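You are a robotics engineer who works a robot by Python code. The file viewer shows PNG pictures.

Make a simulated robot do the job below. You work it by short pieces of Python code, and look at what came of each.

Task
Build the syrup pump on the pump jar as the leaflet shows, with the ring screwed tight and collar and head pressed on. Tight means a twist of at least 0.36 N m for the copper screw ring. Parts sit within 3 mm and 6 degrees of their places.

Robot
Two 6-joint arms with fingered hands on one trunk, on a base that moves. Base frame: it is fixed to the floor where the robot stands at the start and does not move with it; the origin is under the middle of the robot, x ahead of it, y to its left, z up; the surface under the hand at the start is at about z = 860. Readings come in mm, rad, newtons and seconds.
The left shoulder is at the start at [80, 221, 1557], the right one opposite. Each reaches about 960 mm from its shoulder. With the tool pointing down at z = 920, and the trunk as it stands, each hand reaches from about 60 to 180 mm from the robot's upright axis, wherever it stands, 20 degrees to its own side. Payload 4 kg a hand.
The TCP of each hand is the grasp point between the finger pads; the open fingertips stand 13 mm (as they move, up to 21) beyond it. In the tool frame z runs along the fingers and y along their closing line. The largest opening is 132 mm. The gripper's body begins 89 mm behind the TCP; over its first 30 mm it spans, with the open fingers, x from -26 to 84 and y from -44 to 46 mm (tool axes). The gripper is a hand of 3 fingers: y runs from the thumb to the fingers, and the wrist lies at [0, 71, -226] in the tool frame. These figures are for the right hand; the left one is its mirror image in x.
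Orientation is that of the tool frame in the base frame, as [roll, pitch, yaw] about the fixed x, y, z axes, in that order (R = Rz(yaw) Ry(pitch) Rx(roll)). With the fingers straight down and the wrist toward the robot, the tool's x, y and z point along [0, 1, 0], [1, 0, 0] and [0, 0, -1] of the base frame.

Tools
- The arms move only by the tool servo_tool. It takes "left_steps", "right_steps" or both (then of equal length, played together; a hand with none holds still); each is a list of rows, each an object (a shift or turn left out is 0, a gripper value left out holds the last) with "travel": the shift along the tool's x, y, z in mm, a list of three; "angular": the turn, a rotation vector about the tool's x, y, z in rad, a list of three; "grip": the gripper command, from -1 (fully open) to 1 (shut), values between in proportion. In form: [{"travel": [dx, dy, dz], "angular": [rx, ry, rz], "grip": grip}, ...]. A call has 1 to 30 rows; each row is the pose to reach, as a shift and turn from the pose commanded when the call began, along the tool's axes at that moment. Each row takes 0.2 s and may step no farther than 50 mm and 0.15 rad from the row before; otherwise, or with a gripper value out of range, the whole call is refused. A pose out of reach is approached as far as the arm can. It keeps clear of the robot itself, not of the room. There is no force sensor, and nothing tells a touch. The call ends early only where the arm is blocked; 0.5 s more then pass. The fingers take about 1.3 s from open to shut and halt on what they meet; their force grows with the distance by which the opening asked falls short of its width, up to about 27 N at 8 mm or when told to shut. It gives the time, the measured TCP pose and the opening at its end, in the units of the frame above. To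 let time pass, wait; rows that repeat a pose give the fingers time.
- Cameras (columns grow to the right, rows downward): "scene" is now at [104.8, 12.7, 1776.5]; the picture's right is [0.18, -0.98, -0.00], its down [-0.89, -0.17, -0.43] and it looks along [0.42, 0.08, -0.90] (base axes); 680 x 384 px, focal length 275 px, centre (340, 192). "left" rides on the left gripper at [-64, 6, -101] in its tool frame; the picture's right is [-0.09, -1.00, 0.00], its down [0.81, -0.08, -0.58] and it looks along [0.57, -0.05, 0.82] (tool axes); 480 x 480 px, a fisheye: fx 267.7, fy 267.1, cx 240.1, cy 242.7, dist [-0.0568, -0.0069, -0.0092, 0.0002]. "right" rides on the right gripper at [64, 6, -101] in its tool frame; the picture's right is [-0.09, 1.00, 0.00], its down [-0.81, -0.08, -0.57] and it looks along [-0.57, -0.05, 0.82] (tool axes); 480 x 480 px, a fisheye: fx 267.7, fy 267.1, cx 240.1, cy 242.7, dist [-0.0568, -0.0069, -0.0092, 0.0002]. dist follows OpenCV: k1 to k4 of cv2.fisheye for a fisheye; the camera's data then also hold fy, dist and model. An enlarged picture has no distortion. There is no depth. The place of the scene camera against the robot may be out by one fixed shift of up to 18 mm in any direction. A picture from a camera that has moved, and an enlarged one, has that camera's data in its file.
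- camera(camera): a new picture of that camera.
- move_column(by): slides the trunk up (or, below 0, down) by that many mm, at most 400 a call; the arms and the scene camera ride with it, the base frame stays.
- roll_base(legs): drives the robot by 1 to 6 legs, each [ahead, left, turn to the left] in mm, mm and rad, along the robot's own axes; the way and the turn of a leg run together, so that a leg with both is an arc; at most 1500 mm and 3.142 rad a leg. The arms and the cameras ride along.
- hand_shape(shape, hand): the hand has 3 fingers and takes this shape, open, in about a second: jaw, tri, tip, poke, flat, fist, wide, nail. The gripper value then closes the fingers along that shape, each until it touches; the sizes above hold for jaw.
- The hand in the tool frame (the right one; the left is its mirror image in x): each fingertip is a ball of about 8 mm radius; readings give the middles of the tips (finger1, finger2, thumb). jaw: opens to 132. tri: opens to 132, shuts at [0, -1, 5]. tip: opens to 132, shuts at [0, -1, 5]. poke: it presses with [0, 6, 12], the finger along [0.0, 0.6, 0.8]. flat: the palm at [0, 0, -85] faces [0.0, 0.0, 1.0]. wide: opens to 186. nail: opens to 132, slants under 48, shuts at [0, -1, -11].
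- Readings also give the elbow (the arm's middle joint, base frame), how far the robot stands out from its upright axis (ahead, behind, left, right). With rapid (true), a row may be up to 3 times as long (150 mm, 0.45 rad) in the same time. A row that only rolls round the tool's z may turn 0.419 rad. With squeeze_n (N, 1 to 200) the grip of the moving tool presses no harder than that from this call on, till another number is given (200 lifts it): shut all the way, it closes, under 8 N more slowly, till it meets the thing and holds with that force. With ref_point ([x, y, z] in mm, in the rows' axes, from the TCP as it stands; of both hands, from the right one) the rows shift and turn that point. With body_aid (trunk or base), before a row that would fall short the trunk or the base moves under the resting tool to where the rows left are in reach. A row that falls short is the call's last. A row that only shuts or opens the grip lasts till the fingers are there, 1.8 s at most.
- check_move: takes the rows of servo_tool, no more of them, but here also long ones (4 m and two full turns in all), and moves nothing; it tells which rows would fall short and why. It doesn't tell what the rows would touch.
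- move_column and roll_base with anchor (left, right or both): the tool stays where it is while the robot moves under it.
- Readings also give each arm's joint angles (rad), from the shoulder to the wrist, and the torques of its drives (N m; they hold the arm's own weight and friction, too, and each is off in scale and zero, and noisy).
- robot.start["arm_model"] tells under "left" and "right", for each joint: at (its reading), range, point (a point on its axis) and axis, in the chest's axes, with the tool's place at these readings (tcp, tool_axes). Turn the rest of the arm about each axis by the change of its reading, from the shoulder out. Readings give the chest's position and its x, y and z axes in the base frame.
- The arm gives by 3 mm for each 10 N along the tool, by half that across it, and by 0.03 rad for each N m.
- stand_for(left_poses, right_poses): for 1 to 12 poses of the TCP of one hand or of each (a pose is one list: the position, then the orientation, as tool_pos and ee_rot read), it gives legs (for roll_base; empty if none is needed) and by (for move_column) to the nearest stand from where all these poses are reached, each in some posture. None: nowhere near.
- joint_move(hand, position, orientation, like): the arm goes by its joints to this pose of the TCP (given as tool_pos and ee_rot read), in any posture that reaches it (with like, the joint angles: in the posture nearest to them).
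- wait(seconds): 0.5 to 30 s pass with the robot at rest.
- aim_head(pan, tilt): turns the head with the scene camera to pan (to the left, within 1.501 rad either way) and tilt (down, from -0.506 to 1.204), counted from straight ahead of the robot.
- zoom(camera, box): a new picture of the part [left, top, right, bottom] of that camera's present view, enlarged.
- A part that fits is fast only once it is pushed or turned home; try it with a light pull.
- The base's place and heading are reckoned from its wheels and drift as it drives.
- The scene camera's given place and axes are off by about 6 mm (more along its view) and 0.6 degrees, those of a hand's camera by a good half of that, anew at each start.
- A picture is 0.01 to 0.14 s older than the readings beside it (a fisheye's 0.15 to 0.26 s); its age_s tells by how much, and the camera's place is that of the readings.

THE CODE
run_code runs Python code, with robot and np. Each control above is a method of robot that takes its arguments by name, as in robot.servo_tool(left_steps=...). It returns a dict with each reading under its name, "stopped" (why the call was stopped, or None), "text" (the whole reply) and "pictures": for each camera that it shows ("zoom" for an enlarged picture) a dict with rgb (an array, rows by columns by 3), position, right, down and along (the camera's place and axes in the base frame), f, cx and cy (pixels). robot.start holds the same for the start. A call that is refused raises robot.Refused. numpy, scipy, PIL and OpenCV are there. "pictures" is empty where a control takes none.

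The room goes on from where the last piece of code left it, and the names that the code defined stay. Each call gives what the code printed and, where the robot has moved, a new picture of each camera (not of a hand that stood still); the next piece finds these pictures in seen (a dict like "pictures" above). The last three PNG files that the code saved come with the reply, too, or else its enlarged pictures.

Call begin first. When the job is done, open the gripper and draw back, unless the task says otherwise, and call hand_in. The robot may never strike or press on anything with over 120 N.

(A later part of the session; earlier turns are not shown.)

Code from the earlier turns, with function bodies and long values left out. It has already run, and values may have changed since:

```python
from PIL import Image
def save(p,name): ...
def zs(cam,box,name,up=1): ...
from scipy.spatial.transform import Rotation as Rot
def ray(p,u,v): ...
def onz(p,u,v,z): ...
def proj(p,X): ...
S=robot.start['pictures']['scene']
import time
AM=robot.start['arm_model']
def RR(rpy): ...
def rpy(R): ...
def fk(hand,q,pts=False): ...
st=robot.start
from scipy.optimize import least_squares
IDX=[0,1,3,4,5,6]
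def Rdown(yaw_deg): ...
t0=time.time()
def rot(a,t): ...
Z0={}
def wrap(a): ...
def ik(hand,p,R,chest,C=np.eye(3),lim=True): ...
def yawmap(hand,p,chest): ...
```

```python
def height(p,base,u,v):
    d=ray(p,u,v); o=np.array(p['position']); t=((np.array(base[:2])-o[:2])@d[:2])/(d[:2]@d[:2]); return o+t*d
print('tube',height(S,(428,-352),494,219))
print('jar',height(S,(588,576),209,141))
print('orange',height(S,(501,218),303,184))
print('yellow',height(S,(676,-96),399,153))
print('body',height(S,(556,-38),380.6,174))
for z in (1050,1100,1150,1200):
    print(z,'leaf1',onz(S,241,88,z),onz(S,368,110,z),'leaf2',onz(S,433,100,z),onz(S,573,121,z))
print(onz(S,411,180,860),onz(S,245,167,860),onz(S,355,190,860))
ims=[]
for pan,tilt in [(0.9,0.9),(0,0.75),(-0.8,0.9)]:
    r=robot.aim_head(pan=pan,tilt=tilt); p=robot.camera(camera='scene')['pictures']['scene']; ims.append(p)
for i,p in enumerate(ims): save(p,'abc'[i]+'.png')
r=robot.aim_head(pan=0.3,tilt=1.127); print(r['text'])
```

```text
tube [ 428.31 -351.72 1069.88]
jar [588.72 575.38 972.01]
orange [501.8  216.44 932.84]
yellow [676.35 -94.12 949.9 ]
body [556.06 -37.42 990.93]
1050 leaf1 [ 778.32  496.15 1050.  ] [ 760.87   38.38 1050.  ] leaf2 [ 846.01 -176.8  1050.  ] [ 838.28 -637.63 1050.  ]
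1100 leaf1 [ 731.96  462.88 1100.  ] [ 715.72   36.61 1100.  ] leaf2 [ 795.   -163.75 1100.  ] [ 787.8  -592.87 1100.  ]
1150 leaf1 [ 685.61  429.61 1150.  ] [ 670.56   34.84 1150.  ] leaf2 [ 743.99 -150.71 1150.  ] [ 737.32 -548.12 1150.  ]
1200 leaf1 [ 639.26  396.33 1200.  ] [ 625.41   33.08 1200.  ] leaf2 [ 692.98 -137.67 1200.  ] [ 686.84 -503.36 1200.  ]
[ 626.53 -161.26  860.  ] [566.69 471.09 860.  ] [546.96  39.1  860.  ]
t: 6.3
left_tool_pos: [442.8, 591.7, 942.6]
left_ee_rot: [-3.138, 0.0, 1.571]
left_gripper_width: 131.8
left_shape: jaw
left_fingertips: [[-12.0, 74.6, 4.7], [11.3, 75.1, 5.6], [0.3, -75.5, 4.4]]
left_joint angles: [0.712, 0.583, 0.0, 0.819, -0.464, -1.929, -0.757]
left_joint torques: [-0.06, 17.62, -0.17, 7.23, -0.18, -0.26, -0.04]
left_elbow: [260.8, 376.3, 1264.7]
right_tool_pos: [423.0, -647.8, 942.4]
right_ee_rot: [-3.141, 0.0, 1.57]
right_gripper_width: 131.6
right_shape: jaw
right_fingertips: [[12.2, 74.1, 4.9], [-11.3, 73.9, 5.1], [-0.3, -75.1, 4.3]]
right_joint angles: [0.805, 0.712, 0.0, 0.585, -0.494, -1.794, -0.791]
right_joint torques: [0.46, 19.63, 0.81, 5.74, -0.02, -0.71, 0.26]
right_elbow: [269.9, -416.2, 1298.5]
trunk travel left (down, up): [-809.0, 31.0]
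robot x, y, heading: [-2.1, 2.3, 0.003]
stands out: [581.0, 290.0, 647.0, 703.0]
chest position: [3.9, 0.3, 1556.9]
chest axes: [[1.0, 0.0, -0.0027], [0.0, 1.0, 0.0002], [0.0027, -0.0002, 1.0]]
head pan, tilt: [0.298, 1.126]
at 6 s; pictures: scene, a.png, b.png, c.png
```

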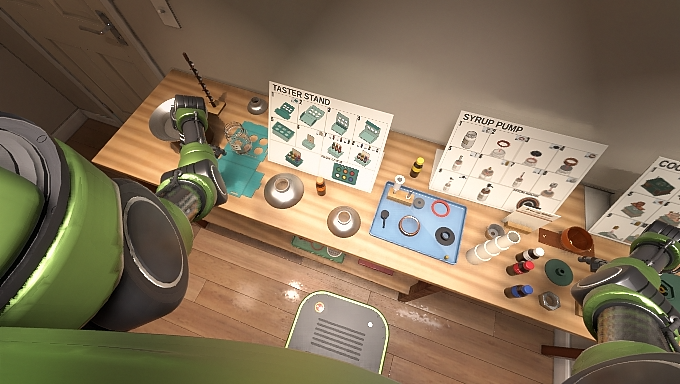

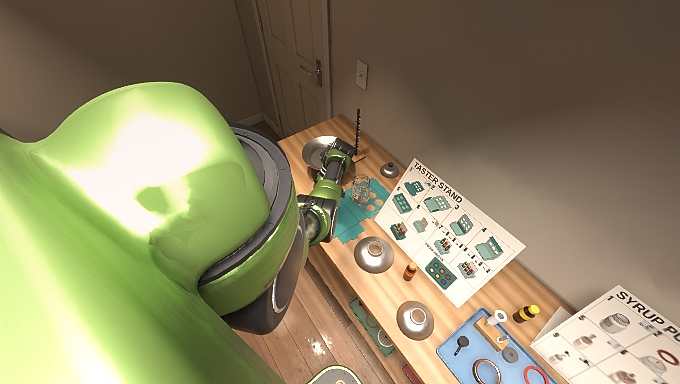

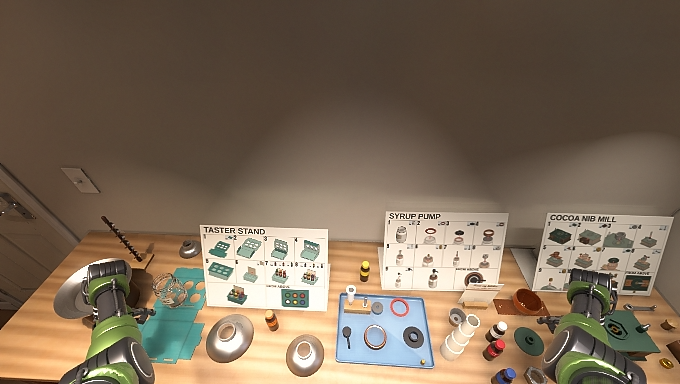

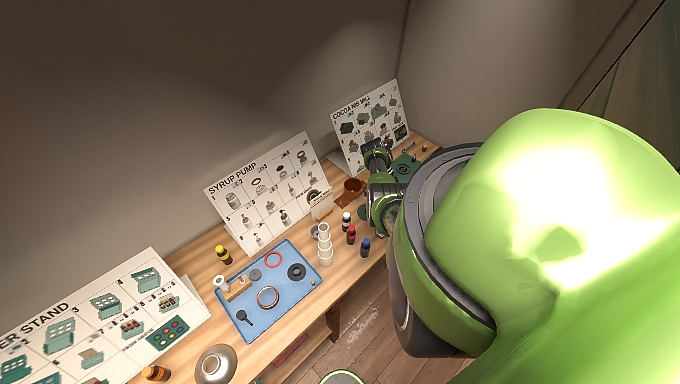

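```python
ST={}
def upd(r):
    for k,v in r.items():
        if k not in('pictures',): ST[k]=v
    return r
upd(r)
def pose(h): return np.array(ST[h+'_tool_pos'],float),RR(ST[h+'_ee_rot'])
def chest(): return np.array(ST['chest position']),np.array(ST['chest axes']).T
def interp(p0,R0,p1,R1,step=30,astep=0.12):
    rv=Rot.from_matrix(R0.T@R1).as_rotvec()
    n=max(1,int(np.ceil(max(np.linalg.norm(p1-p0)/step,np.linalg.norm(rv)/astep))))
    return [(p0+(p1-p0)*s,R0@Rot.from_rotvec(rv*s).as_matrix()) for s in np.arange(1,n+1)/n]
def path(h,wps,step=30,astep=0.12,start=None):
    p,R=start if start is not None else pose(h); out=[]
    for p1,R1 in wps:
        p1=np.array(p1,float); out+=interp(p,R,p1,R1,step,astep); p,R=p1,R1
    return out
def simulate(h,P,q=None,ch=None,verbose=False):
    c,C=chest()
    if ch is not None: c=np.array(ch,float)
    q=np.array(ST[h+'_joint angles']) if q is None else q; worst=9; jump=0; Q=[]
    for p,R in P:
        s=ik(h,p,R,c,C,lim=False)
        if not s: return dict(ok=False,at=p,Q=Q)
        qn,mg=min(s,key=lambda a:np.abs(wrap(a[0]-q)).sum())
        jump=max(jump,np.abs(qn-q).max()); q=qn; worst=min(worst,mg); Q.append(q)
        if verbose: print(p,q[IDX],round(mg,2))
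    return dict(ok=worst>0.02 and jump<0.7,margin=round(worst,2),jump=round(jump,2),q=q,Q=Q)
def sim(h,wps,**k):
    s=simulate(h,path(h,wps),**k); return {a:b for a,b in s.items() if a!='Q'}
print(sim('right',[((423,-648,985),Rdown(0))]))
print(sim('right',[((423,-648,1030),Rdown(0))]))
print(sim('right',[((423,-648,1000),Rdown(0)),((423,-648,1060),Rdown(30)),((423,-648,1130),Rdown(90)),((400,-400,1150),Rdown(120))],verbose=True))
print(sim('left',[((443,592,980),Rdown(0))]))
for k in ['right','left']:
    save(robot.start['pictures'][k],k+'.png')
p=robot.zoom(camera='right',box=[60,150,380,470])['pictures']['zoom']; save(p,'a.png')
p=robot.zoom(camera='scene',box=[560,200,680,330])['pictures']['zoom']; save(p,'b.png')
p=robot.zoom(camera='scene',box=[130,50,280,200])['pictures']['zoom']; save(p,'c.png')
```

```text
{'ok': np.True_, 'margin': np.float64(0.06), 'jump': np.float64(0.11), 'q': array([ 0.8 ,  0.66,  0.  ,  0.81, -0.52, -1.95, -0.88])}
{'ok': np.False_, 'margin': np.float64(-0.07), 'jump': np.float64(0.16), 'q': array([ 0.8 ,  0.63,  0.  ,  0.99, -0.56, -2.08, -0.96])}
[ 423.  -647.9  971.2] [ 0.8   0.67  0.74 -0.51 -1.9  -0.85] 0.11
[ 423. -648. 1000.] [ 0.8   0.64  0.88 -0.53 -1.99 -0.9 ] 0.01
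[ 423. -648. 1012.] [ 0.79  0.61  0.96 -0.58 -1.99 -1.03] 0.02
[ 423. -648. 1024.] [ 0.79  0.59  1.04 -0.63 -1.98 -1.15] 0.03
[ 423. -648. 1036.] [ 0.78  0.57  1.12 -0.67 -1.96 -1.27] 0.05
[ 423. -648. 1048.] [ 0.77  0.54  1.19 -0.69 -1.94 -1.38] 0.07
[ 423. -648. 1060.] [ 0.77  0.53  1.25 -0.71 -1.91 -1.49] 0.1
[ 423.   -648.   1067.78] [ 0.77  0.5   1.31 -0.72 -1.86 -1.61] 0.15
[ 423.   -648.   1075.56] [ 0.76  0.48  1.37 -0.72 -1.81 -1.72] 0.19
[ 423.   -648.   1083.33] [ 0.76  0.47  1.42 -0.71 -1.77 -1.82] 0.24
[ 423.   -648.   1091.11] [ 0.77  0.45  1.47 -0.69 -1.72 -1.93] 0.29
[ 423.   -648.   1098.89] [ 0.77  0.43  1.52 -0.66 -1.67 -2.04] 0.33
[ 423.   -648.   1106.67] [ 0.78  0.42  1.57 -0.63 -1.63 -2.15] 0.38
[ 423.   -648.   1114.44] [ 0.78  0.41  1.61 -0.58 -1.59 -2.26] 0.41
[ 423.   -648.   1122.22] [ 0.79  0.4   1.65 -0.53 -1.56 -2.37] 0.45
[ 423. -648. 1130.] [ 0.8   0.39  1.68 -0.46 -1.53 -2.49] 0.48
[ 420.44 -620.44 1132.22] [ 0.77  0.33  1.78 -0.45 -1.55 -2.52] 0.45
[ 417.89 -592.89 1134.44] [ 0.74  0.28  1.86 -0.43 -1.57 -2.56] 0.43
[ 415.33 -565.33 1136.67] [ 0.7   0.23  1.95 -0.42 -1.59 -2.59] 0.42
[ 412.78 -537.78 1138.89] [ 0.67  0.18  2.02 -0.41 -1.61 -2.61] 0.39
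[ 410.22 -510.22 1141.11] [ 0.62  0.13  2.09 -0.41 -1.63 -2.63] 0.37
[ 407.67 -482.67 1143.33] [ 0.57  0.09  2.15 -0.4  -1.64 -2.64] 0.36
[ 405.11 -455.11 1145.56] [ 0.52  0.04  2.21 -0.4  -1.65 -2.65] 0.35
[ 402.56 -427.56 1147.78] [ 0.46  0.    2.27 -0.4  -1.67 -2.66] 0.3
[ 400. -400. 1150.] [ 0.39 -0.03  2.32 -0.4  -1.68 -2.66] 0.25
{'ok': np.False_, 'margin': np.float64(0.01), 'jump': np.float64(0.16), 'q': array([ 0.39, -0.03,  0.  ,  2.32, -0.4 , -1.68, -2.66])}
{'ok': np.False_, 'margin': np.float64(-0.03), 'jump': np.float64(0.08), 'q': array([ 0.71,  0.56,  0.  ,  0.97, -0.49, -2.04, -0.81])}
at 6 s; pictures: a.png, b.png, c.png
```

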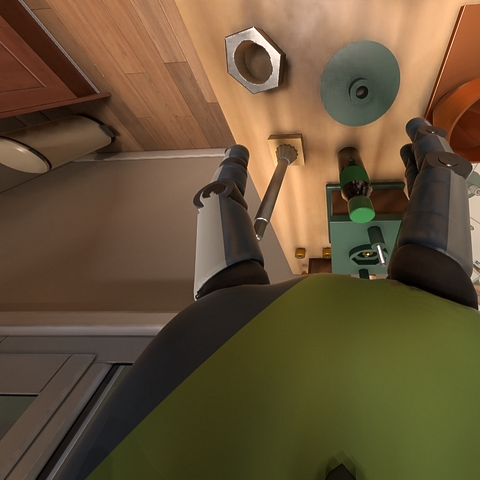

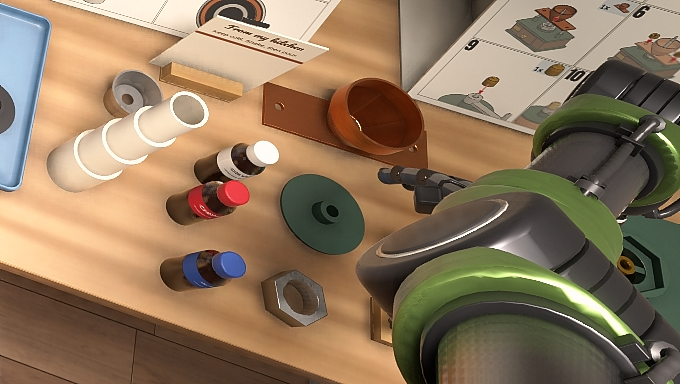

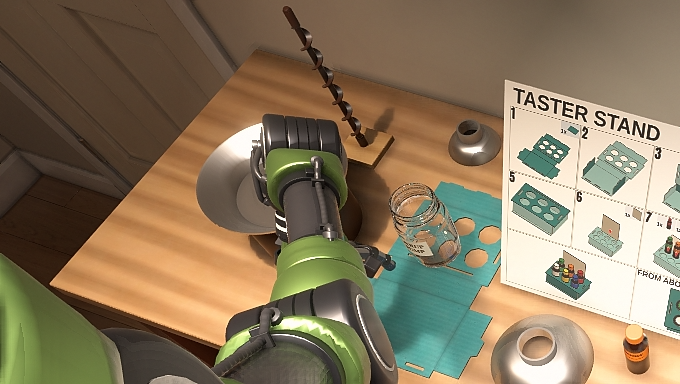

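```python
CMD={}
def rows_of(P,start,grips=None):
    p0,R0=start; rows=[]
    for i,(p,R) in enumerate(P):
        row={'travel':(R0.T@(p-p0)).tolist(),'angular':Rot.from_matrix(R0.T@R).as_rotvec().tolist()}
        if grips is not None and grips[i] is not None: row['grip']=float(grips[i])
        rows.append(row)
    return rows
def report(h):
    p,R=pose(h); s=f"{h}: pos {p} rpy {np.degrees(rpy(R))} w {ST[h+'_gripper_width']} q {np.array(ST[h+'_joint angles'])[IDX]}"
    if h in CMD: s+=f" err {p-CMD[h][0]} {np.degrees(Rot.from_matrix(R@CMD[h][1].T).as_rotvec())}"
    print(s)
def go(h,wps,step=30,astep=0.1,grip=None,sync=True,hold=1,check=True,quiet=False,**kw):
    start=pose(h) if (sync or h not in CMD) else CMD[h]
    P=path(h,wps,step,astep,start)
    if check:
        s=simulate(h,P)
        if not s['ok']: raise RuntimeError('path not ok '+str({a:b for a,b in s.items() if a!='Q'}))
    P+= [P[-1]]*hold
    for i in range(0,len(P),25):
        seg=P[i:i+25]
        r=upd(getattr(robot,'servo_tool')(**{h+'_steps':rows_of(seg,start,[grip]*len(seg))},**kw))
        start=seg[-1]; CMD[h]=start
        if r['stopped']:
            print('STOPPED',r['stopped']); report(h); raise RuntimeError('stopped')
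    if not quiet: report(h)
    return r
def tilt(R,axis,deg): return rot(axis,np.radians(deg))@R
go('right',[((423,-648,985),Rdown(0)),((420,-648,1060),tilt(Rdown(0),(0,1,0),-15)),((400,-640,1140),tilt(Rdown(0),(0,1,0),-30))],step=20)
r=go('left',[((443,592,955),Rdown(0)),((440,592,1020),tilt(Rdown(0),(0,1,0),-15)),((430,580,1100),tilt(Rdown(0),(0,1,0),-35))],step=20)
print(r['text']); print(r['pictures'].keys())
```

```text
Traceback (most recent call last):
  File "code10", line 29, in <module>
    go('right',[((423,-648,985),Rdown(0)),((420,-648,1060),tilt(Rdown(0),(0,1,0),-15)),((400,-640,1140),tilt(Rdown(0),(0,1,0),-30))],step=20)
    ~~^^^^^^^^^^^^^^^^^^^^^^^^^^^^^^^^^^^^^^^^^^^^^^^^^^^^^^^^^^^^^^^^^^^^^^^^^^^^^^^^^^^^^^^^^^^^^^^^^^^^^^^^^^^^^^^^^^^^^^^^^^^^^^^^^^^^^^^
  File "code10", line 18, in go
    if not s['ok']: raise RuntimeError('path not ok '+str({a:b for a,b in s.items() if a!='Q'}))
                    ^^^^^^^^^^^^^^^^^^^^^^^^^^^^^^^^^^^^^^^^^^^^^^^^^^^^^^^^^^^^^^^^^^^^^^^^^^^^
RuntimeError: path not ok {'ok': np.False_, 'margin': np.float64(-0.19), 'jump': np.float64(0.17), 'q': array([ 1.  ,  0.41,  0.  ,  1.69, -0.18, -2.19, -1.1 ])}
at 6 s; pictures: none, as the robot has not moved
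```

```python
wr=[((423,-648,985),Rdown(0)),((420,-648,1050),tilt(Rdown(8),(0,1,0),-15)),((420,-648,1100),tilt(Rdown(40),(0,1,0),-15)),((420,-640,1140),Rdown(90))]
print(sim('right',wr))
wl=[((443,592,955),Rdown(0)),((440,592,1020),tilt(Rdown(0),(0,1,0),-25)),((430,580,1080),tilt(Rdown(0),(0,1,0),-45))]
print(sim('left',wl))
def Rside(h,head,pitch):
    # tool z heading (deg), pitched down by pitch, camera on top
    a=np.radians(head); b=np.radians(pitch); z=np.array([np.cos(a)*np.cos(b),np.sin(a)*np.cos(b),-np.sin(b)])
    y=np.array([-np.sin(a),np.cos(a),0])*(1 if h=='left' else -1)
    return np.stack([np.cross(y,z),y,z],1)
wl2=wl+[((450,540,1100),Rside('left',0,30))]
print(sim('left',wl2,verbose=True))
for ch in [(4,0,1557),(4,0,1450),(4,150,1557),(4,200,1500)]:
  for p in [(588,576,925),(380,230,925)]:
    print(ch,p)
    for pitch in (0,15,30):
        print('   ',pitch,[(hd,[(int(np.sign(q[5])),round(float(m),2)) for q,m in ik('left',p,Rside('left',hd,pitch),ch)]) for hd in (-60,-30,0,30)])
```

```text
{'ok': np.False_, 'margin': np.float64(0.01), 'jump': np.float64(0.23), 'q': array([ 0.8 ,  0.38,  0.  ,  1.73, -0.47, -1.56, -2.5 ])}
{'ok': np.False_, 'margin': np.float64(0.02), 'jump': np.float64(0.22), 'q': array([ 0.98,  0.17,  0.  ,  1.79,  0.08, -1.91, -0.95])}
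[443. 592. 955.] [ 0.71  0.58  0.86 -0.47 -1.96 -0.77] 0.04
[442.25 592.   971.25] [ 0.74  0.49  1.07 -0.42 -1.99 -0.82] 0.02
[441.5 592.  987.5] [ 0.77  0.42  1.24 -0.36 -1.99 -0.86] 0.02
[ 440.75  592.   1003.75] [ 0.81  0.37  1.37 -0.29 -1.98 -0.89] 0.02
[ 440.  592. 1020.] [ 0.84  0.32  1.48 -0.21 -1.97 -0.91] 0.04
[ 436.67  588.   1040.  ] [ 0.89  0.26  1.6  -0.12 -1.96 -0.93] 0.05
[ 433.33  584.   1060.  ] [ 0.93  0.21  1.71 -0.02 -1.94 -0.94] 0.07
[ 430.  580. 1080.] [ 0.98  0.17  1.79  0.08 -1.91 -0.95] 0.1
[ 431.43  577.14 1081.43] [ 0.99  0.18  1.77  0.14 -1.96 -0.87] 0.04
[ 432.86  574.29 1082.86] [ 1.01  0.2   1.75  0.22 -2.01 -0.78] -0.0
[ 434.29  571.43 1084.29] [ 1.02  0.2   1.73  0.29 -2.04 -0.68] -0.04
[ 435.71  568.57 1085.71] [ 1.04  0.21  1.71  0.38 -2.07 -0.59] -0.07
[ 437.14  565.71 1087.14] [ 1.05  0.21  1.69  0.46 -2.1  -0.49] -0.09
[ 438.57  562.86 1088.57] [ 1.07  0.21  1.68  0.55 -2.11 -0.39] -0.1
[ 440.  560. 1090.] [ 1.08  0.21  1.66  0.64 -2.12 -0.28] -0.11
[ 441.43  557.14 1091.43] [ 1.09  0.21  1.65  0.73 -2.12 -0.18] -0.11
[ 442.86  554.29 1092.86] [ 1.1   0.2   1.64  0.82 -2.11 -0.08] -0.1
[ 444.29  551.43 1094.29] [ 1.12  0.19  1.63  0.9  -2.09  0.02] -0.08
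[ 445.71  548.57 1095.71] [ 1.13  0.18  1.63  0.99 -2.07  0.12] -0.06
[ 447.14  545.71 1097.14] [ 1.13  0.16  1.62  1.07 -2.04  0.21] -0.03
[ 448.57  542.86 1098.57] [ 1.14  0.14  1.62  1.15 -2.    0.3 ] 0.01
[ 450.  540. 1100.] [ 1.15  0.12  1.63  1.22 -1.96  0.39] 0.05
{'ok': np.False_, 'margin': np.float64(-0.11), 'jump': np.float64(0.22), 'q': array([ 1.15,  0.12,  0.  ,  1.63,  1.22, -1.96,  0.39])}
(4, 0, 1557) (588, 576, 925)
    0 [(-60, []), (-30, []), (0, []), (30, [])]
    15 [(-60, []), (-30, []), (0, []), (30, [(-1, 0.52), (1, 0.34)])]
    30 [(-60, []), (-30, []), (0, []), (30, [(-1, 0.85)])]
(4, 0, 1557) (380, 230, 925)
    0 [(-60, []), (-30, [(-1, 0.02), (1, 0.02)]), (0, [(-1, 0.47), (1, 0.47)]), (30, [(-1, 0.21), (1, 0.71)])]
    15 [(-60, []), (-30, [(-1, 0.08), (1, 0.08)]), (0, [(-1, 0.62), (1, 0.28)]), (30, [(-1, 0.3), (1, 0.59)])]
    30 [(-60, []), (-30, [(-1, 0.13), (1, 0.04)]), (0, [(-1, 0.6)]), (30, [(-1, 0.03), (1, 0.53)])]
(4, 0, 1450) (588, 576, 925)
    0 [(-60, []), (-30, []), (0, []), (30, [(-1, 0.95), (1, 0.31)])]
    15 [(-60, []), (-30, []), (0, [(-1, 0.39), (1, 0.05)]), (30, [(-1, 1.01)])]
    30 [(-60, []), (-30, []), (0, [(-1, 0.37), (1, 0.02)]), (30, [(-1, 0.92), (1, 0.39)])]
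(4, 0, 1450) (380, 230, 925)
    0 [(-60, []), (-30, []), (0, [(-1, 0.48), (1, 0.35)]), (30, [(-1, 0.39), (1, 0.5)])]
    15 [(-60, []), (-30, []), (0, [(-1, 0.5)]), (30, [(-1, 0.43), (1, 0.43)])]
    30 [(-60, []), (-30, []), (0, [(-1, 0.49), (1, 0.12)]), (30, [(-1, 0.4)])]
(4, 150, 1557) (588, 576, 925)
    0 [(-60, []), (-30, []), (0, []), (30, [(-1, 0.57), (1, 0.57)])]
    15 [(-60, []), (-30, []), (0, [(-1, 0.62), (1, 0.27)]), (30, [(-1, 0.99), (1, 0.24)])]
    30 [(-60, []), (-30, []), (0, [(-1, 0.64)]), (30, [(-1, 1.14), (1, 0.17)])]
(4, 150, 1557) (380, 230, 925)
    0 [(-60, [(-1, 0.06), (1, 0.06)]), (-30, [(-1, 0.52), (1, 0.52)]), (0, [(1, 0.75)]), (30, [(-1, 0.64), (1, 0.64)])]
    15 [(-60, [(-1, 0.1), (1, 0.1)]), (-30, [(-1, 0.65), (1, 0.24)]), (0, [(1, 0.64)]), (30, [(-1, 0.54), (1, 0.68)])]
    30 [(-60, [(-1, 0.15), (1, 0.01)]), (-30, [(-1, 0.69)]), (0, [(-1, 0.59)]), (30, [(-1, 0.35), (1, 0.77)])]
(4, 200, 1500) (588, 576, 925)
    0 [(-60, []), (-30, []), (0, [(-1, 0.6), (1, 0.41)]), (30, [(-1, 0.6), (1, 0.69)])]
    15 [(-60, []), (-30, [(-1, 0.18), (1, 0.18)]), (0, [(-1, 0.68)]), (30, [(-1, 1.02)])]
    30 [(-60, []), (-30, [(-1, 0.17)]), (0, [(-1, 0.65), (1, 0.14)]), (30, [(-1, 1.02), (1, 0.51)])]
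(4, 200, 1500) (380, 230, 925)
    0 [(-60, [(-1, 0.14), (1, 0.14)]), (-30, [(-1, 0.71), (1, 0.5)]), (0, [(-1, 0.26), (1, 0.71)]), (30, [(-1, 0.42), (1, 0.57), (-1, 0.02), (1, 0.02)])]
    15 [(-60, [(-1, 0.2), (1, 0.08)]), (-30, [(-1, 0.64), (1, 0.05)]), (0, [(-1, 0.6), (1, 0.63)]), (30, [(-1, 0.3), (1, 0.6)])]
    30 [(-60, [(-1, 0.23)]), (-30, [(-1, 0.63), (1, 0.15)]), (0, [(-1, 0.54), (1, 0.23)]), (30, [(-1, 0.13), (1, 0.69)])]
at 6 s; pictures: none, as the robot has not moved
```

```python
wr=[((423,-648,980),Rdown(0)),((422,-648,1045),tilt(Rdown(10),(0,1,0),-20)),((420,-648,1100),tilt(Rdown(50),(0,1,0),-15)),((420,-640,1140),Rdown(90))]
wl=[((443,592,952),Rdown(0)),((442,592,1015),tilt(Rdown(0),(0,1,0),-30)),((440,580,1050),tilt(Rdown(0),(0,1,0),-45))]
print(sim('right',wr),sim('left',wl))
go('right',wr,step=20)
r=go('left',wl,step=20)
print(r['text']); print(r['pictures'].keys())
```

```text
{'ok': np.True_, 'margin': np.float64(0.06), 'jump': np.float64(0.21), 'q': array([ 0.8 ,  0.38,  0.  ,  1.73, -0.47, -1.56, -2.5 ])} {'ok': np.True_, 'margin': np.float64(0.04), 'jump': np.float64(0.2), 'q': array([ 0.96,  0.17,  0.  ,  1.71,  0.07, -1.82, -0.94])}
right: pos [ 419.9 -638.1 1140.7] rpy [ 179.98    0.   -179.91] w 131.6 q [ 0.8   0.37  1.75 -0.46 -1.57 -2.51] err [-0.1  1.9  0.7] [0.02 0.   0.09]
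left: pos [ 438.2  581.2 1052.4] rpy [134.82  -0.06  90.18] w 131.8 q [ 0.97  0.16  1.72  0.08 -1.83 -0.95] err [-1.8  1.2  2.4] [ 0.06 -0.18  0.18]
t: 15.5
left_tool_pos: [438.2, 581.2, 1052.4]
left_ee_rot: [2.353, -0.001, 1.574]
left_gripper_width: 131.8
left_shape: jaw
left_fingertips: [[-12.0, 74.6, 4.7], [11.3, 75.1, 5.6], [0.3, -75.5, 4.4]]
left_joint angles: [0.974, 0.164, 0.0, 1.717, 0.079, -1.826, -0.949]
left_joint torques: [0.37, 10.19, -0.13, 8.29, 0.35, 0.34, -0.09]
left_elbow: [136.1, 302.0, 1195.0]
right_tool_pos: [420.5, -640.8, 1139.7]
right_ee_rot: [-3.142, -0.002, -3.14]
right_gripper_width: 131.6
right_shape: jaw
right_fingertips: [[12.2, 74.1, 4.9], [-11.3, 73.9, 5.1], [-0.3, -75.1, 4.3]]
right_joint angles: [0.803, 0.375, 0.0, 1.742, -0.463, -1.573, -2.506]
right_joint torques: [0.43, 14.2, 0.52, 5.92, -0.1, 0.09, 0.28]
right_elbow: [198.1, -344.8, 1225.0]
left joints allow a turn about the tool's z of: [1.92, -0.349]
trunk travel left (down, up): [-809.0, 31.0]
robot x, y, heading: [-2.1, 2.3, 0.003]
stands out: [505.0, 290.0, 635.0, 726.0]
chest position: [3.4, -0.0, 1556.8]
chest axes: [[1.0, 0.0, -0.0019], [0.0, 1.0, 0.0001], [0.0019, -0.0001, 1.0]]
head pan, tilt: [0.3, 1.126]
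dict_keys([])
at 16 s; pictures: scene, right, left
```

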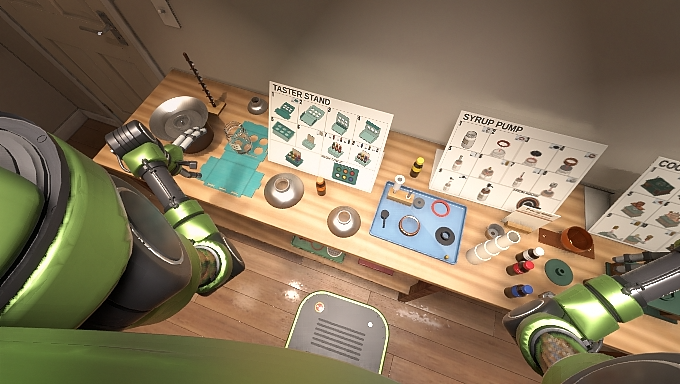

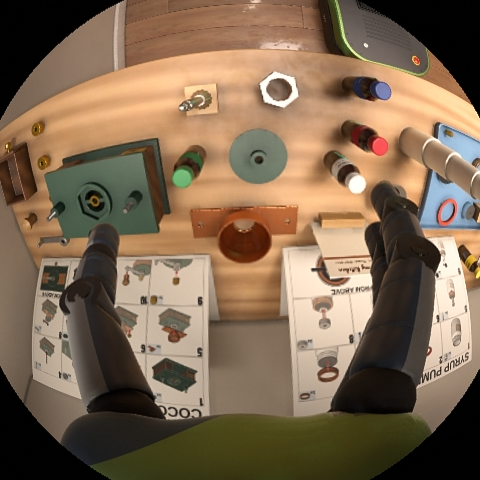

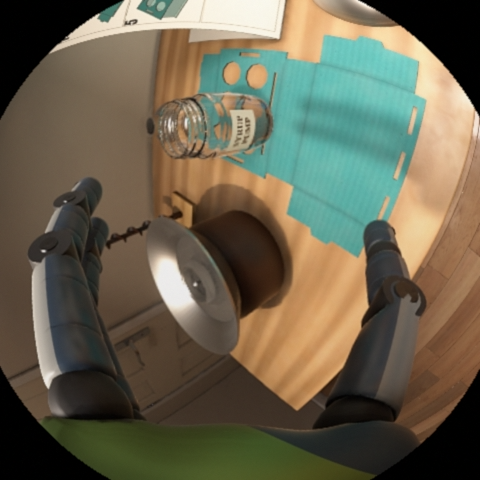

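```python
def settle(t=0.5): return upd(robot.wait(seconds=t))
def grip(h,g,n=1,**kw):
    r=upd(robot.servo_tool(**{h+'_steps':[{'grip':float(g)}]*n},**kw)); return r
def cam(c): return robot.camera(camera=c)['pictures'][c]
SH={}; tiles=[]
for sh in ['jaw','tri','tip','nail']:
    upd(robot.hand_shape(shape=sh,hand='right')); SH[sh]=[]
    print(sh)
    for g in [-1,-0.5,-0.2,0,0.25,0.5,0.7,0.85,1]:
        grip('right',g); settle()
        SH[sh].append((g,ST['right_gripper_width'],np.array(ST['right_fingertips'])))
        print('  ',g,ST['right_gripper_width'],ST['right_fingertips'])
        if g in (0,0.7,1): tiles.append(cam('right')['rgb'])
    grip('right',-1)
Image.fromarray(np.vstack([np.hstack(tiles[i*3:i*3+3]) for i in range(2)])).save('a.png')
Image.fromarray(np.vstack([np.hstack(tiles[i*3:i*3+3]) for i in range(2,4)])).save('b.png')
report('right')
```

```text
jaw
   -1 131.6 [[12.2, 74.1, 4.9], [-11.3, 73.9, 5.1], [-0.3, -75.1, 4.3]]
   -0.5 98.8 [[11.9, 56.8, 6.1], [-11.2, 56.9, 5.2], [0.4, -57.8, 3.5]]
   -0.2 79.5 [[11.5, 47.1, 5.6], [-12.1, 47.5, 5.8], [0.4, -49.0, 4.0]]
   0 65.8 [[11.8, 42.0, 5.1], [-12.2, 41.1, 3.7], [-0.3, -41.5, 3.7]]
   0.25 49.4 [[12.0, 31.9, 4.5], [-11.9, 31.5, 5.4], [-0.1, -33.7, 3.8]]
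   0.5 32.9 [[11.7, 25.2, 6.2], [-12.6, 25.0, 5.7], [-0.3, -25.0, 4.6]]
   0.7 19.1 [[11.2, 18.1, 6.5], [-11.6, 17.2, 6.2], [0.0, -18.4, 4.3]]
   0.85 10.6 [[11.9, 13.2, 5.2], [-11.8, 13.1, 5.0], [-0.2, -14.4, 4.6]]
   1 0.0 [[12.2, 1.5, 2.7], [-11.9, 1.7, 3.0], [-0.2, -1.0, 0.2]]
tri
   -1 131.9 [[11.9, 73.9, 6.0], [-12.6, 74.6, 5.9], [-0.2, -75.2, 4.1]]
   -0.5 100.0 [[12.7, 56.2, 6.4], [-12.3, 57.2, 6.0], [-0.2, -59.0, 3.6]]
   -0.2 78.6 [[12.3, 47.0, 6.3], [-12.8, 46.4, 5.6], [-0.1, -47.2, 4.1]]
   0 65.8 [[11.8, 41.0, 4.3], [-11.1, 41.3, 4.9], [0.5, -41.5, 4.2]]
   0.25 50.0 [[11.6, 32.6, 5.3], [-12.0, 33.0, 4.7], [0.5, -34.1, 3.8]]
   0.5 32.0 [[12.0, 24.2, 4.8], [-12.3, 24.0, 5.3], [0.4, -25.1, 3.2]]
   0.7 19.3 [[10.9, 18.1, 5.8], [-12.1, 17.8, 5.6], [-1.0, -18.7, 3.8]]
   0.85 9.5 [[12.0, 13.2, 5.6], [-11.5, 12.9, 6.1], [-0.1, -14.0, 3.8]]
   1 0.0 [[12.2, 0.8, 2.6], [-11.9, 0.6, 2.6], [-0.6, -0.9, 0.5]]
tip
   -1 131.6 [[11.8, 73.5, 5.9], [-11.8, 74.1, 5.5], [0.3, -74.9, 3.8]]
   -0.5 99.2 [[12.7, 57.7, 5.7], [-12.0, 57.9, 5.5], [1.1, -58.1, 4.0]]
   -0.2 79.0 [[11.9, 47.1, 4.8], [-11.8, 47.3, 5.0], [-0.3, -49.7, 4.3]]
   0 65.5 [[11.7, 40.8, 4.9], [-11.4, 41.2, 5.6], [0.4, -42.2, 4.3]]
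   0.25 49.0 [[12.3, 32.5, 4.9], [-12.5, 33.0, 5.3], [0.0, -34.3, 4.3]]
   0.5 33.4 [[12.2, 24.1, 4.5], [-11.8, 23.7, 5.2], [0.4, -26.3, 3.6]]
   0.7 19.4 [[12.1, 18.1, 4.5], [-12.6, 18.5, 4.1], [0.4, -19.1, 3.5]]
   0.85 10.2 [[12.5, 13.6, 5.5], [-12.4, 13.2, 4.9], [0.2, -14.3, 4.4]]
   1 0.2 [[11.9, 0.8, 2.9], [-11.5, 0.9, 3.9], [-0.7, -1.6, 1.2]]
nail
   -1 131.4 [[12.1, 74.3, 5.5], [-11.9, 74.3, 4.5], [0.3, -75.0, 4.2]]
   -0.5 99.8 [[12.3, 56.2, 6.3], [-12.3, 56.7, 6.2], [-0.5, -59.2, 3.7]]
   -0.2 79.4 [[12.6, 47.4, 4.4], [-12.3, 47.2, 4.8], [-0.7, -49.1, 3.8]]
   0 66.6 [[12.1, 39.8, 1.6], [-11.7, 40.0, 2.4], [0.6, -42.4, 1.2]]
   0.25 49.3 [[12.1, 32.8, -10.1], [-11.8, 32.3, -9.5], [-0.8, -33.5, -10.9]]
   0.5 32.9 [[11.8, 23.1, -10.0], [-12.4, 23.5, -11.1], [0.0, -24.8, -12.5]]
   0.7 20.0 [[11.8, 16.3, -10.0], [-12.0, 18.4, -11.4], [0.2, -19.4, -11.8]]
   0.85 9.5 [[12.2, 13.1, -10.5], [-12.2, 12.5, -10.9], [-0.9, -13.9, -11.1]]
   1 0.0 [[12.0, 2.4, -12.1], [-12.0, 2.1, -12.6], [0.0, -2.8, -15.6]]
right: pos [ 420.4 -640.8 1139.8] rpy [ 179.98   -0.11 -179.91] w 132.3 q [ 0.8   0.38  1.74 -0.46 -1.57 -2.51] err [ 0.4 -0.8 -0.2] [0.02 0.11 0.09]
at 81 s; pictures: scene, a.png, b.png
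```

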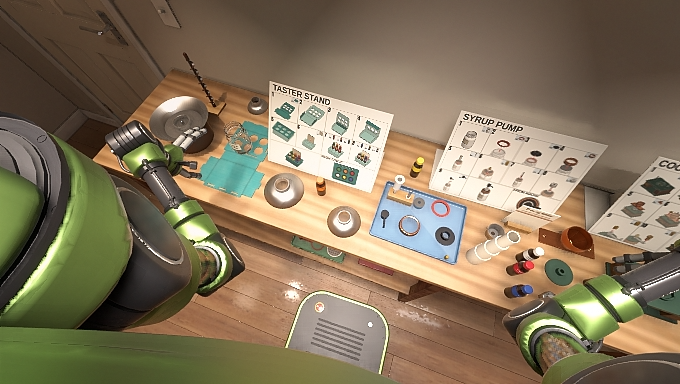

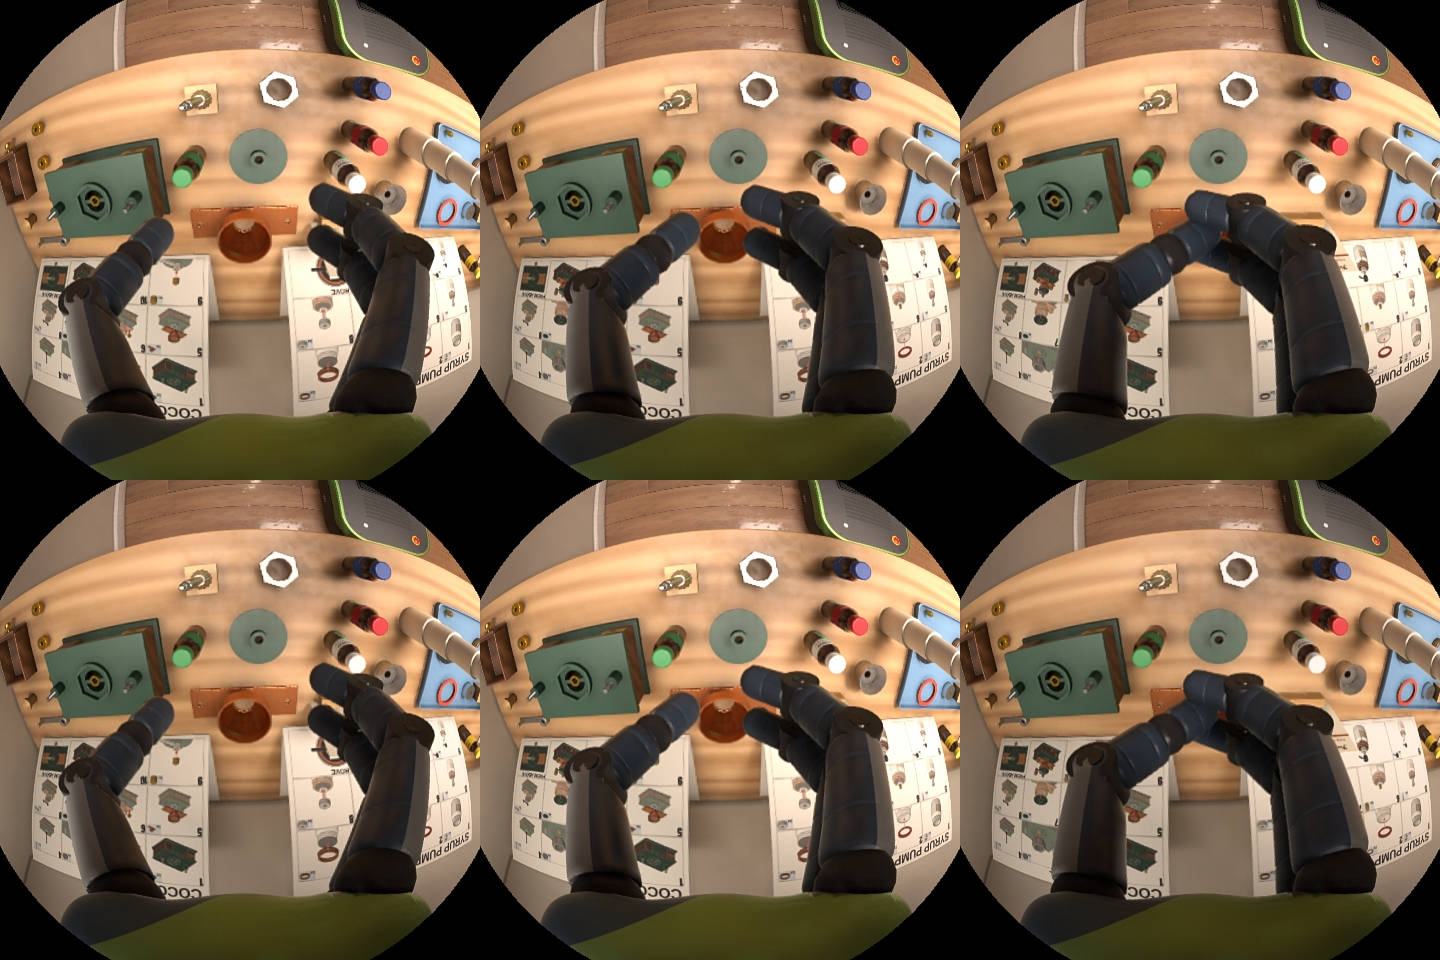

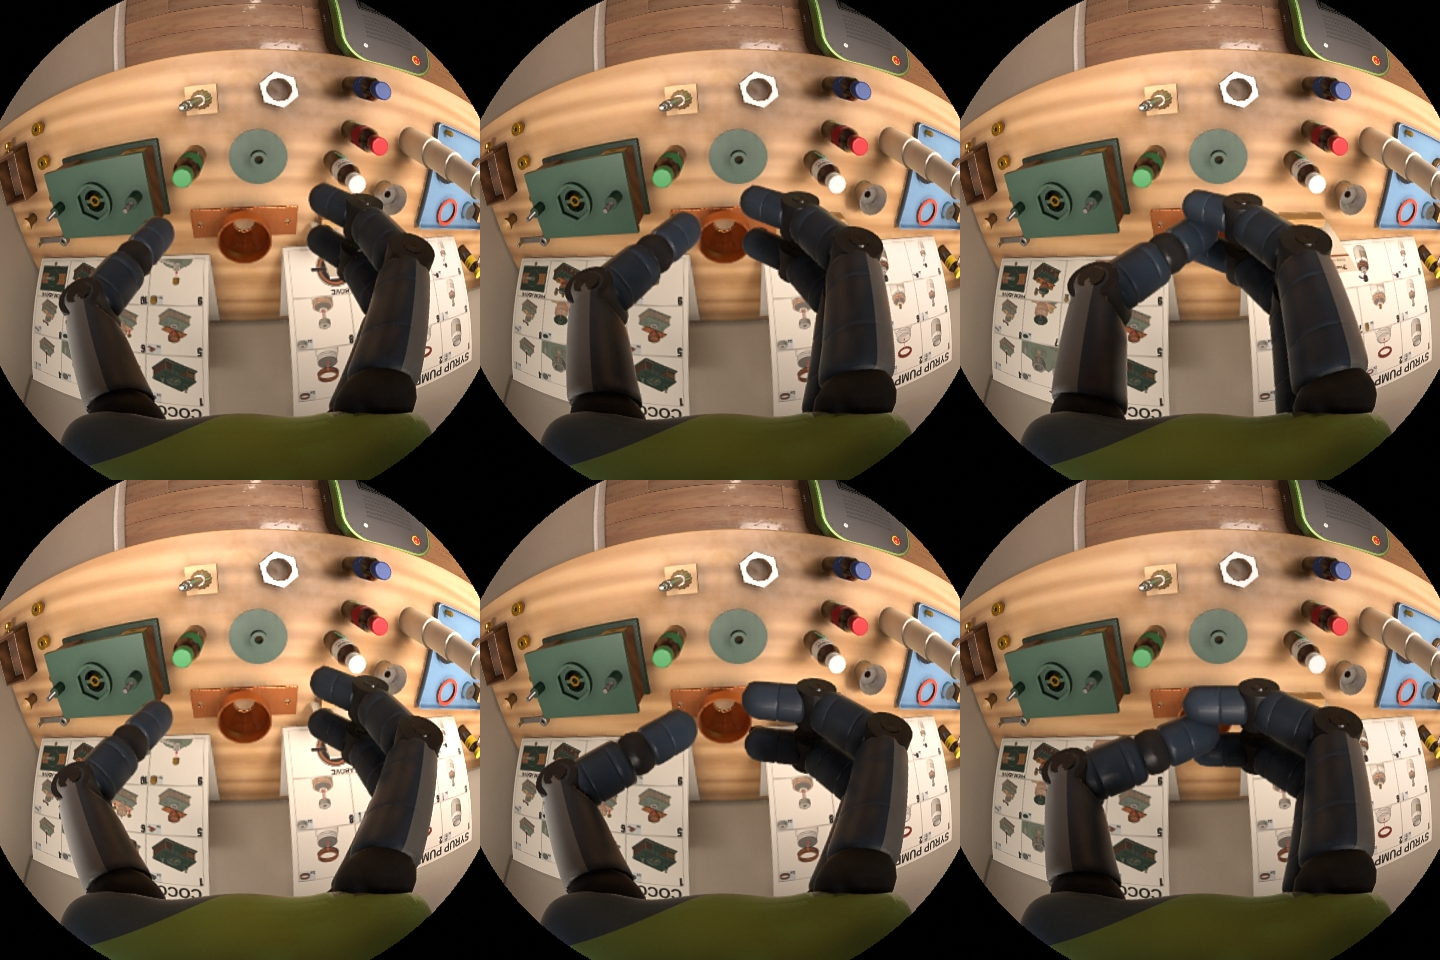

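```python
upd(robot.hand_shape(shape='jaw',hand='right'))
_go=go
def go(h,wps,fix=0,quiet=False,**kw):
    r=_go(h,wps,quiet=True,**kw); settle()
    for i in range(fix):
        p,R=pose(h); pt,Rt=np.array(wps[-1][0],float),wps[-1][1]
        if np.linalg.norm(p-pt)<0.5 and np.linalg.norm(Rot.from_matrix(R@Rt.T).as_rotvec())<0.004: break
        _go(h,[wps[-1]],quiet=True,hold=0); settle()
    if not quiet: report(h)
    return r
go('right',[((420,-400,1150),Rdown(95)),((430,-150,1140),Rdown(100)),((430,-150,1040),Rdown(100))])
p=cam('right'); print({a:b for a,b in p.items() if a!='rgb'})
p=robot.zoom(camera='right',box=[120,120,360,360])['pictures']['zoom']; save(p,'a.png'); print({a:b for a,b in p.items() if a!='rgb'},p['rgb'].shape)
```

```text
Traceback (most recent call last):
  File "code14", line 11, in <module>
    go('right',[((420,-400,1150),Rdown(95)),((430,-150,1140),Rdown(100)),((430,-150,1040),Rdown(100))])
    ~~^^^^^^^^^^^^^^^^^^^^^^^^^^^^^^^^^^^^^^^^^^^^^^^^^^^^^^^^^^^^^^^^^^^^^^^^^^^^^^^^^^^^^^^^^^^^^^^^^
  File "code14", line 4, in go
    r=_go(h,wps,quiet=True,**kw); settle()
  File "code10", line 18, in go
    if not s['ok']: raise RuntimeError('path not ok '+str({a:b for a,b in s.items() if a!='Q'}))
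                    ^^^^^^^^^^^^^^^^^^^^^^^^^^^^^^^^^^^^^^^^^^^^^^^^^^^^^^^^^^^^^^^^^^^^^^^^^^^^
RuntimeError: path not ok {'ok': np.False_, 'margin': np.float64(-0.18), 'jump': np.float64(0.08), 'q': array([-0.39, -0.01,  0.  ,  1.94, -0.76, -1.98, -1.65])}
at 82 s; pictures: scene
```

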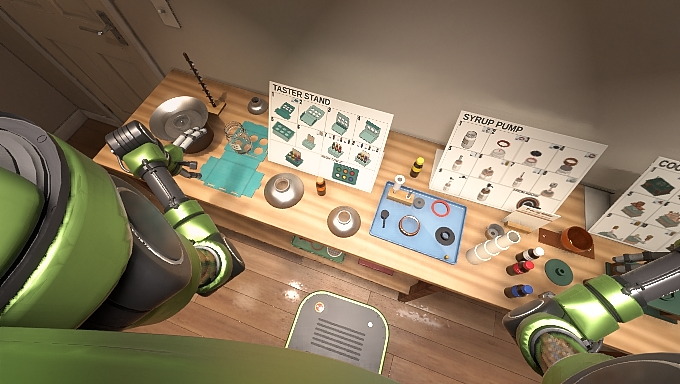

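```python
def yr(h,p,ch=None,mg0=0.08,f=Rdown,br=-1):
    c,C=chest(); c=c if ch is None else ch
    ok=[y for y in range(0,360,5) if any(m>mg0 and np.sign(q[5])==br for q,m in ik(h,p,f(y),c,C))]
    out=[]
    for y in ok:
        if out and out[-1][1]==y-5: out[-1][1]=y
        else: out.append([y,y])
    return out
upd(robot.move_column(by=25)); settle(); print(ST['chest position'])
for p in [(430,-400,1130),(430,-300,1130),(430,-150,1130),(430,-150,1040),(460,-240,1000),(460,-240,880),(556,-38,1080),(400,50,1100),(380,230,1100),(380,230,980)]: print(p,yr('right',p))
go('right',[((430,-400,1135),Rdown(115)),((430,-150,1130),Rdown(135)),((430,-150,1030),Rdown(120))])
p=cam('right'); print({a:b for a,b in p.items() if a!='rgb'})
p=robot.zoom(camera='right',box=[120,120,360,360])['pictures']['zoom']; save(p,'a.png'); print({a:b for a,b in p.items() if a!='rgb'},p['rgb'].shape)
```

```text
[3.6, 0.2, 1578.2]
(430, -400, 1130) [[80, 140], [170, 225]]
(430, -300, 1130) [[95, 155], [180, 235]]
(430, -150, 1130) [[120, 175], [205, 260]]
(430, -150, 1040) [[105, 180], [205, 280]]
(460, -240, 1000) [[80, 165], [190, 275]]
(460, -240, 880) [[40, 170], [185, 315]]
(556, -38, 1080) [[110, 185], [215, 295]]
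(400, 50, 1100) [[140, 205], [235, 300]]
(380, 230, 1100) [[145, 220], [250, 330]]
(380, 230, 980) [[0, 15], [95, 225], [250, 355]]
right: pos [ 429.8 -149.6 1028.6] rpy [ 179.91   -0.06 -149.89] w 131.7 q [-0.4  -0.1   1.94 -0.69 -1.69 -1.84] err [-0.2  0.4 -1.4] [0.05 0.1  0.11]
{'position': array([ 371.4, -178.2, 1131.2]), 'right': array([-0.42,  0.91,  0.  ]), 'down': array([0.74, 0.34, 0.58]), 'along': array([ 0.52,  0.24, -0.82]), 'f': 267.7, 'cx': 240.1, 'cy': 242.7, 'fy': 267.1, 'dist': array([-0.06, -0.01, -0.01,  0.  ]), 'model': 'fisheye', 'age_s': 0.208}
{'position': array([ 371.4, -178.2, 1131.2]), 'right': array([-0.42,  0.91,  0.  ]), 'down': array([0.74, 0.34, 0.58]), 'along': array([ 0.52,  0.24, -0.82]), 'f': 443.4, 'cx': 240.0, 'cy': 246.4, 'age_s': 0.208} (480, 480, 3)
at 90 s; pictures: scene, right, left, a.png
```

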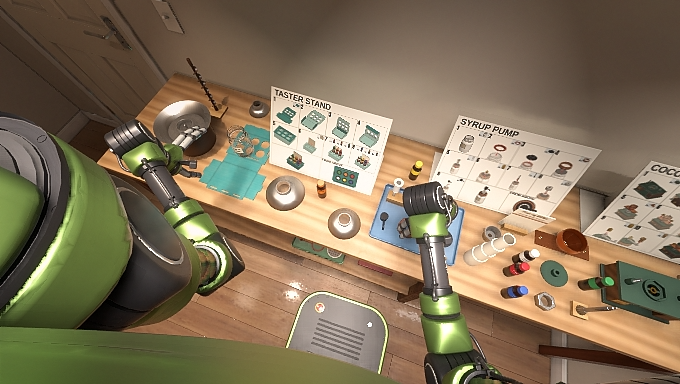

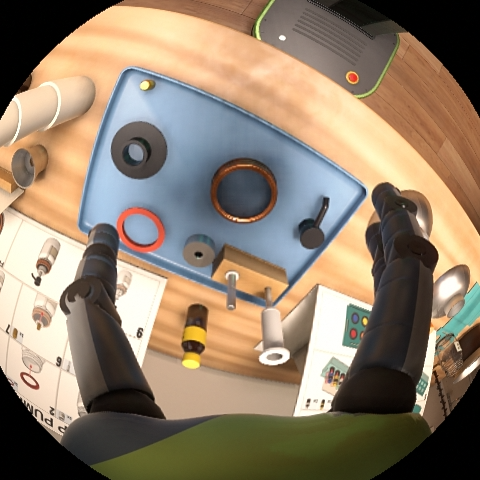

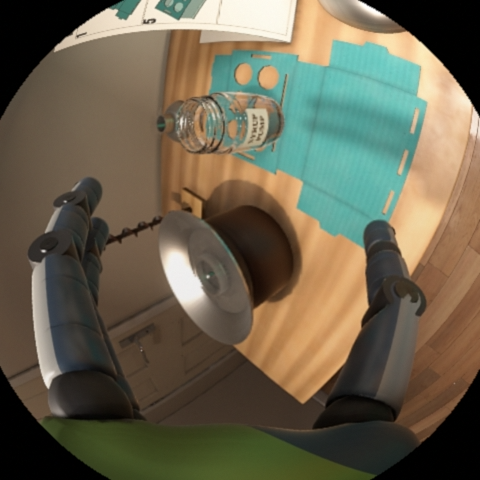

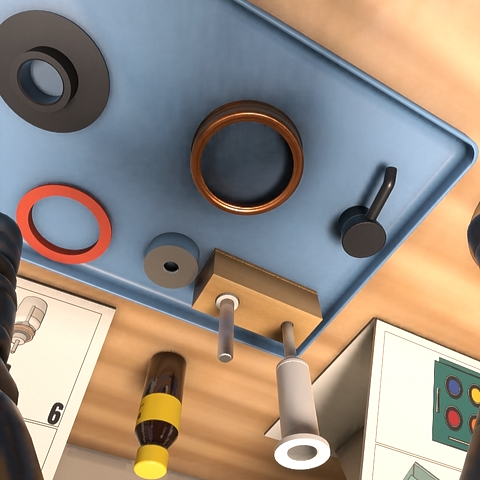

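```python
OBS={'tube':(428,-352,30,1075),'body':(556,-38,17,995),'plunger':(556,-88,8,950),'orange':(501,217,16,936),'yellow':(676,-95,18,953),
     'funnel1':(456,349,70,885),'funnel1t':(456,349,28,915),'funnel2':(409,102,53,885),'funnel2t':(409,102,24,910),'jar':(588,576,42,975),'hopper':(560,770,100,1010),
     'cup':(500,-385,28,905),'card':(560,-440,65,960)}
def hand_spheres(h,w):
    s=1 if h=='right' else -1; L=[]
    def seg(a,b,r1,r2,n):
        for t in np.linspace(0,1,n): L.append([*(np.array(a)*(1-t)+np.array(b)*t),r1*(1-t)+r2*t])
    k=max(52,w/2-4)
    for x in (12,-12):
        seg((x,w/2+8,5),(x,k,-35),8.5,11,5); seg((x,k,-35),(x,35,-89),11,13,4)
    seg((0,-w/2-8,4),(0,-k,-35),8.5,11,5); seg((0,-k,-35),(0,-35,-89),11,13,4)
    for y in (-22,22): L.append([0,y,-112,28])
    L.append([s*64,6,-108,24]); L.append([s*35,6,-115,24])
    seg((0,10,-150),(0,71,-226),42,58,4)
    return np.array(L)
def clearance(h,P,Q=None,w=None,skip=()):
    w=ST[h+'_gripper_width'] if w is None else w
    Sp=hand_spheres(h,w); best={}
    c,C=chest()
    for i,(p,R) in enumerate(P):
        X=Sp[:,:3]@R.T+p; r=Sp[:,3]
        if Q is not None:
            _,_,J=fk(h,Q[i],True); e=C@J[3]+c; wr=C@J[5]+c
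            X=np.vstack([X]+[wr+(e-wr)*t for t in np.linspace(0,1,7)]); r=np.r_[r,np.linspace(50,70,7)]
        D={}
        for n,(x,y,rad,top) in OBS.items():
            dr=np.hypot(X[:,0]-x,X[:,1]-y)-rad; dz=X[:,2]-top
            D[n]=(np.where((dr>0)|(dz>0),np.hypot(np.maximum(dr,0),np.maximum(dz,0)),np.maximum(dr,dz))-r).min()
        dx=(305+0.042*X[:,1])-X[:,0]; dz=X[:,2]-860
        D['table']=(np.where((dx>0)|(dz>0),np.hypot(np.maximum(dx,0),np.maximum(dz,0)),np.maximum(dx,dz))-r).min()
        for n,(a,b) in {'leaf1':((547,39),(567,471)),'leaf2':((620,-595),(626,-161))}.items():
            a=np.r_[a,860.]; b=np.r_[b,860.]; u=(b-a); Lu=np.linalg.norm(u); u/=Lu; v=np.array([u[1]*.48,-u[0]*.48,.877]); nn=np.cross(u,v)
            d=X-a; du=d@u; dv=d@v
            D[n]=(np.sqrt((du-np.clip(du,0,Lu))**2+(dv-np.clip(dv,0,310))**2+(d@nn)**2)-r).min()
        for n in D:
            if n not in skip: best[n]=min(best.get(n,1e9),D[n])
    return {n:round(float(v)) for n,v in sorted(best.items(),key=lambda a:a[1])[:3]}
def plan(h,wps,w=None,skip=(),**k):
    P=path(h,wps,15,0.08); s=simulate(h,P,**k)
    if len(s['Q'])<len(P): return dict(ok=False,at=s['at'])
    return dict(ok=bool(s['ok']),margin=float(s['margin']),jump=float(s['jump']),q=s['q'][IDX],clear=clearance(h,P,s['Q'],w,skip))
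def sgo(h,wps,minc=8,skip=(),w=None,**kw):
    s=plan(h,wps,w,skip)
    if not s['ok'] or min(s['clear'].values())<minc: raise RuntimeError('plan '+str(s))
    return go(h,wps,**kw)
def zoom(c,box): 
    p=robot.zoom(camera=c,box=[float(b) for b in box])['pictures']['zoom']; return p
def tag(p,h):
    p['tool']=pose(h); p['hand']=h; return p
def view(h):
    return [tag(cam(h),h)]+[tag(zoom(h,b),h) for b in ([110,60,250,200],[230,60,370,200],[110,180,250,320],[230,180,370,320],[170,280,310,420])]
VR=[view('right')]
cands=[((450,-190,1020),Rdown(95)),((470,-170,1030),Rdown(165)),((420,-120,1060),tilt(Rdown(130),(0,1,0),-20)),((480,-150,1050),tilt(Rdown(130),(1,0,0),20)),((470,-200,960),Rdown(130)),((440,-150,1040),tilt(Rdown(140),(1,0,0),-20))]
for c_ in cands: print(plan('right',[c_]))
```

```text
{'ok': True, 'margin': 0.15, 'jump': 0.05, 'q': array([-0.27, -0.  ,  1.8 , -0.72, -1.86, -1.58]), 'clear': {'tube': 54, 'body': 103, 'plunger': 108}}
{'ok': True, 'margin': 0.35, 'jump': 0.1, 'q': array([-0.21, -0.13,  1.96, -0.32, -1.2 , -2.65]), 'clear': {'tube': 89, 'plunger': 113, 'body': 130}}
{'ok': True, 'margin': 0.37, 'jump': 0.05, 'q': array([-0.61, -0.29,  2.11, -0.9 , -1.46, -1.63]), 'clear': {'tube': 112, 'body': 139, 'plunger': 155}}
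{'ok': True, 'margin': 0.37, 'jump': 0.1, 'q': array([-0.12, -0.04,  1.95, -0.25, -1.5 , -2.1 ]), 'clear': {'tube': 95, 'body': 121, 'plunger': 125}}
{'ok': True, 'margin': 0.38, 'jump': 0.06, 'q': array([-0.21, -0.07,  1.7 , -0.63, -1.31, -1.99]), 'clear': {'tube': 62, 'table': 86, 'cup': 105}}
{'ok': True, 'margin': 0.33, 'jump': 0.04, 'q': array([-0.55, -0.05,  1.83, -0.95, -1.61, -2.12]), 'clear': {'tube': 108, 'body': 138, 'plunger': 146}}
at 90 s; pictures: 133_zoom.png, 134_zoom.png, 135_zoom.png
```

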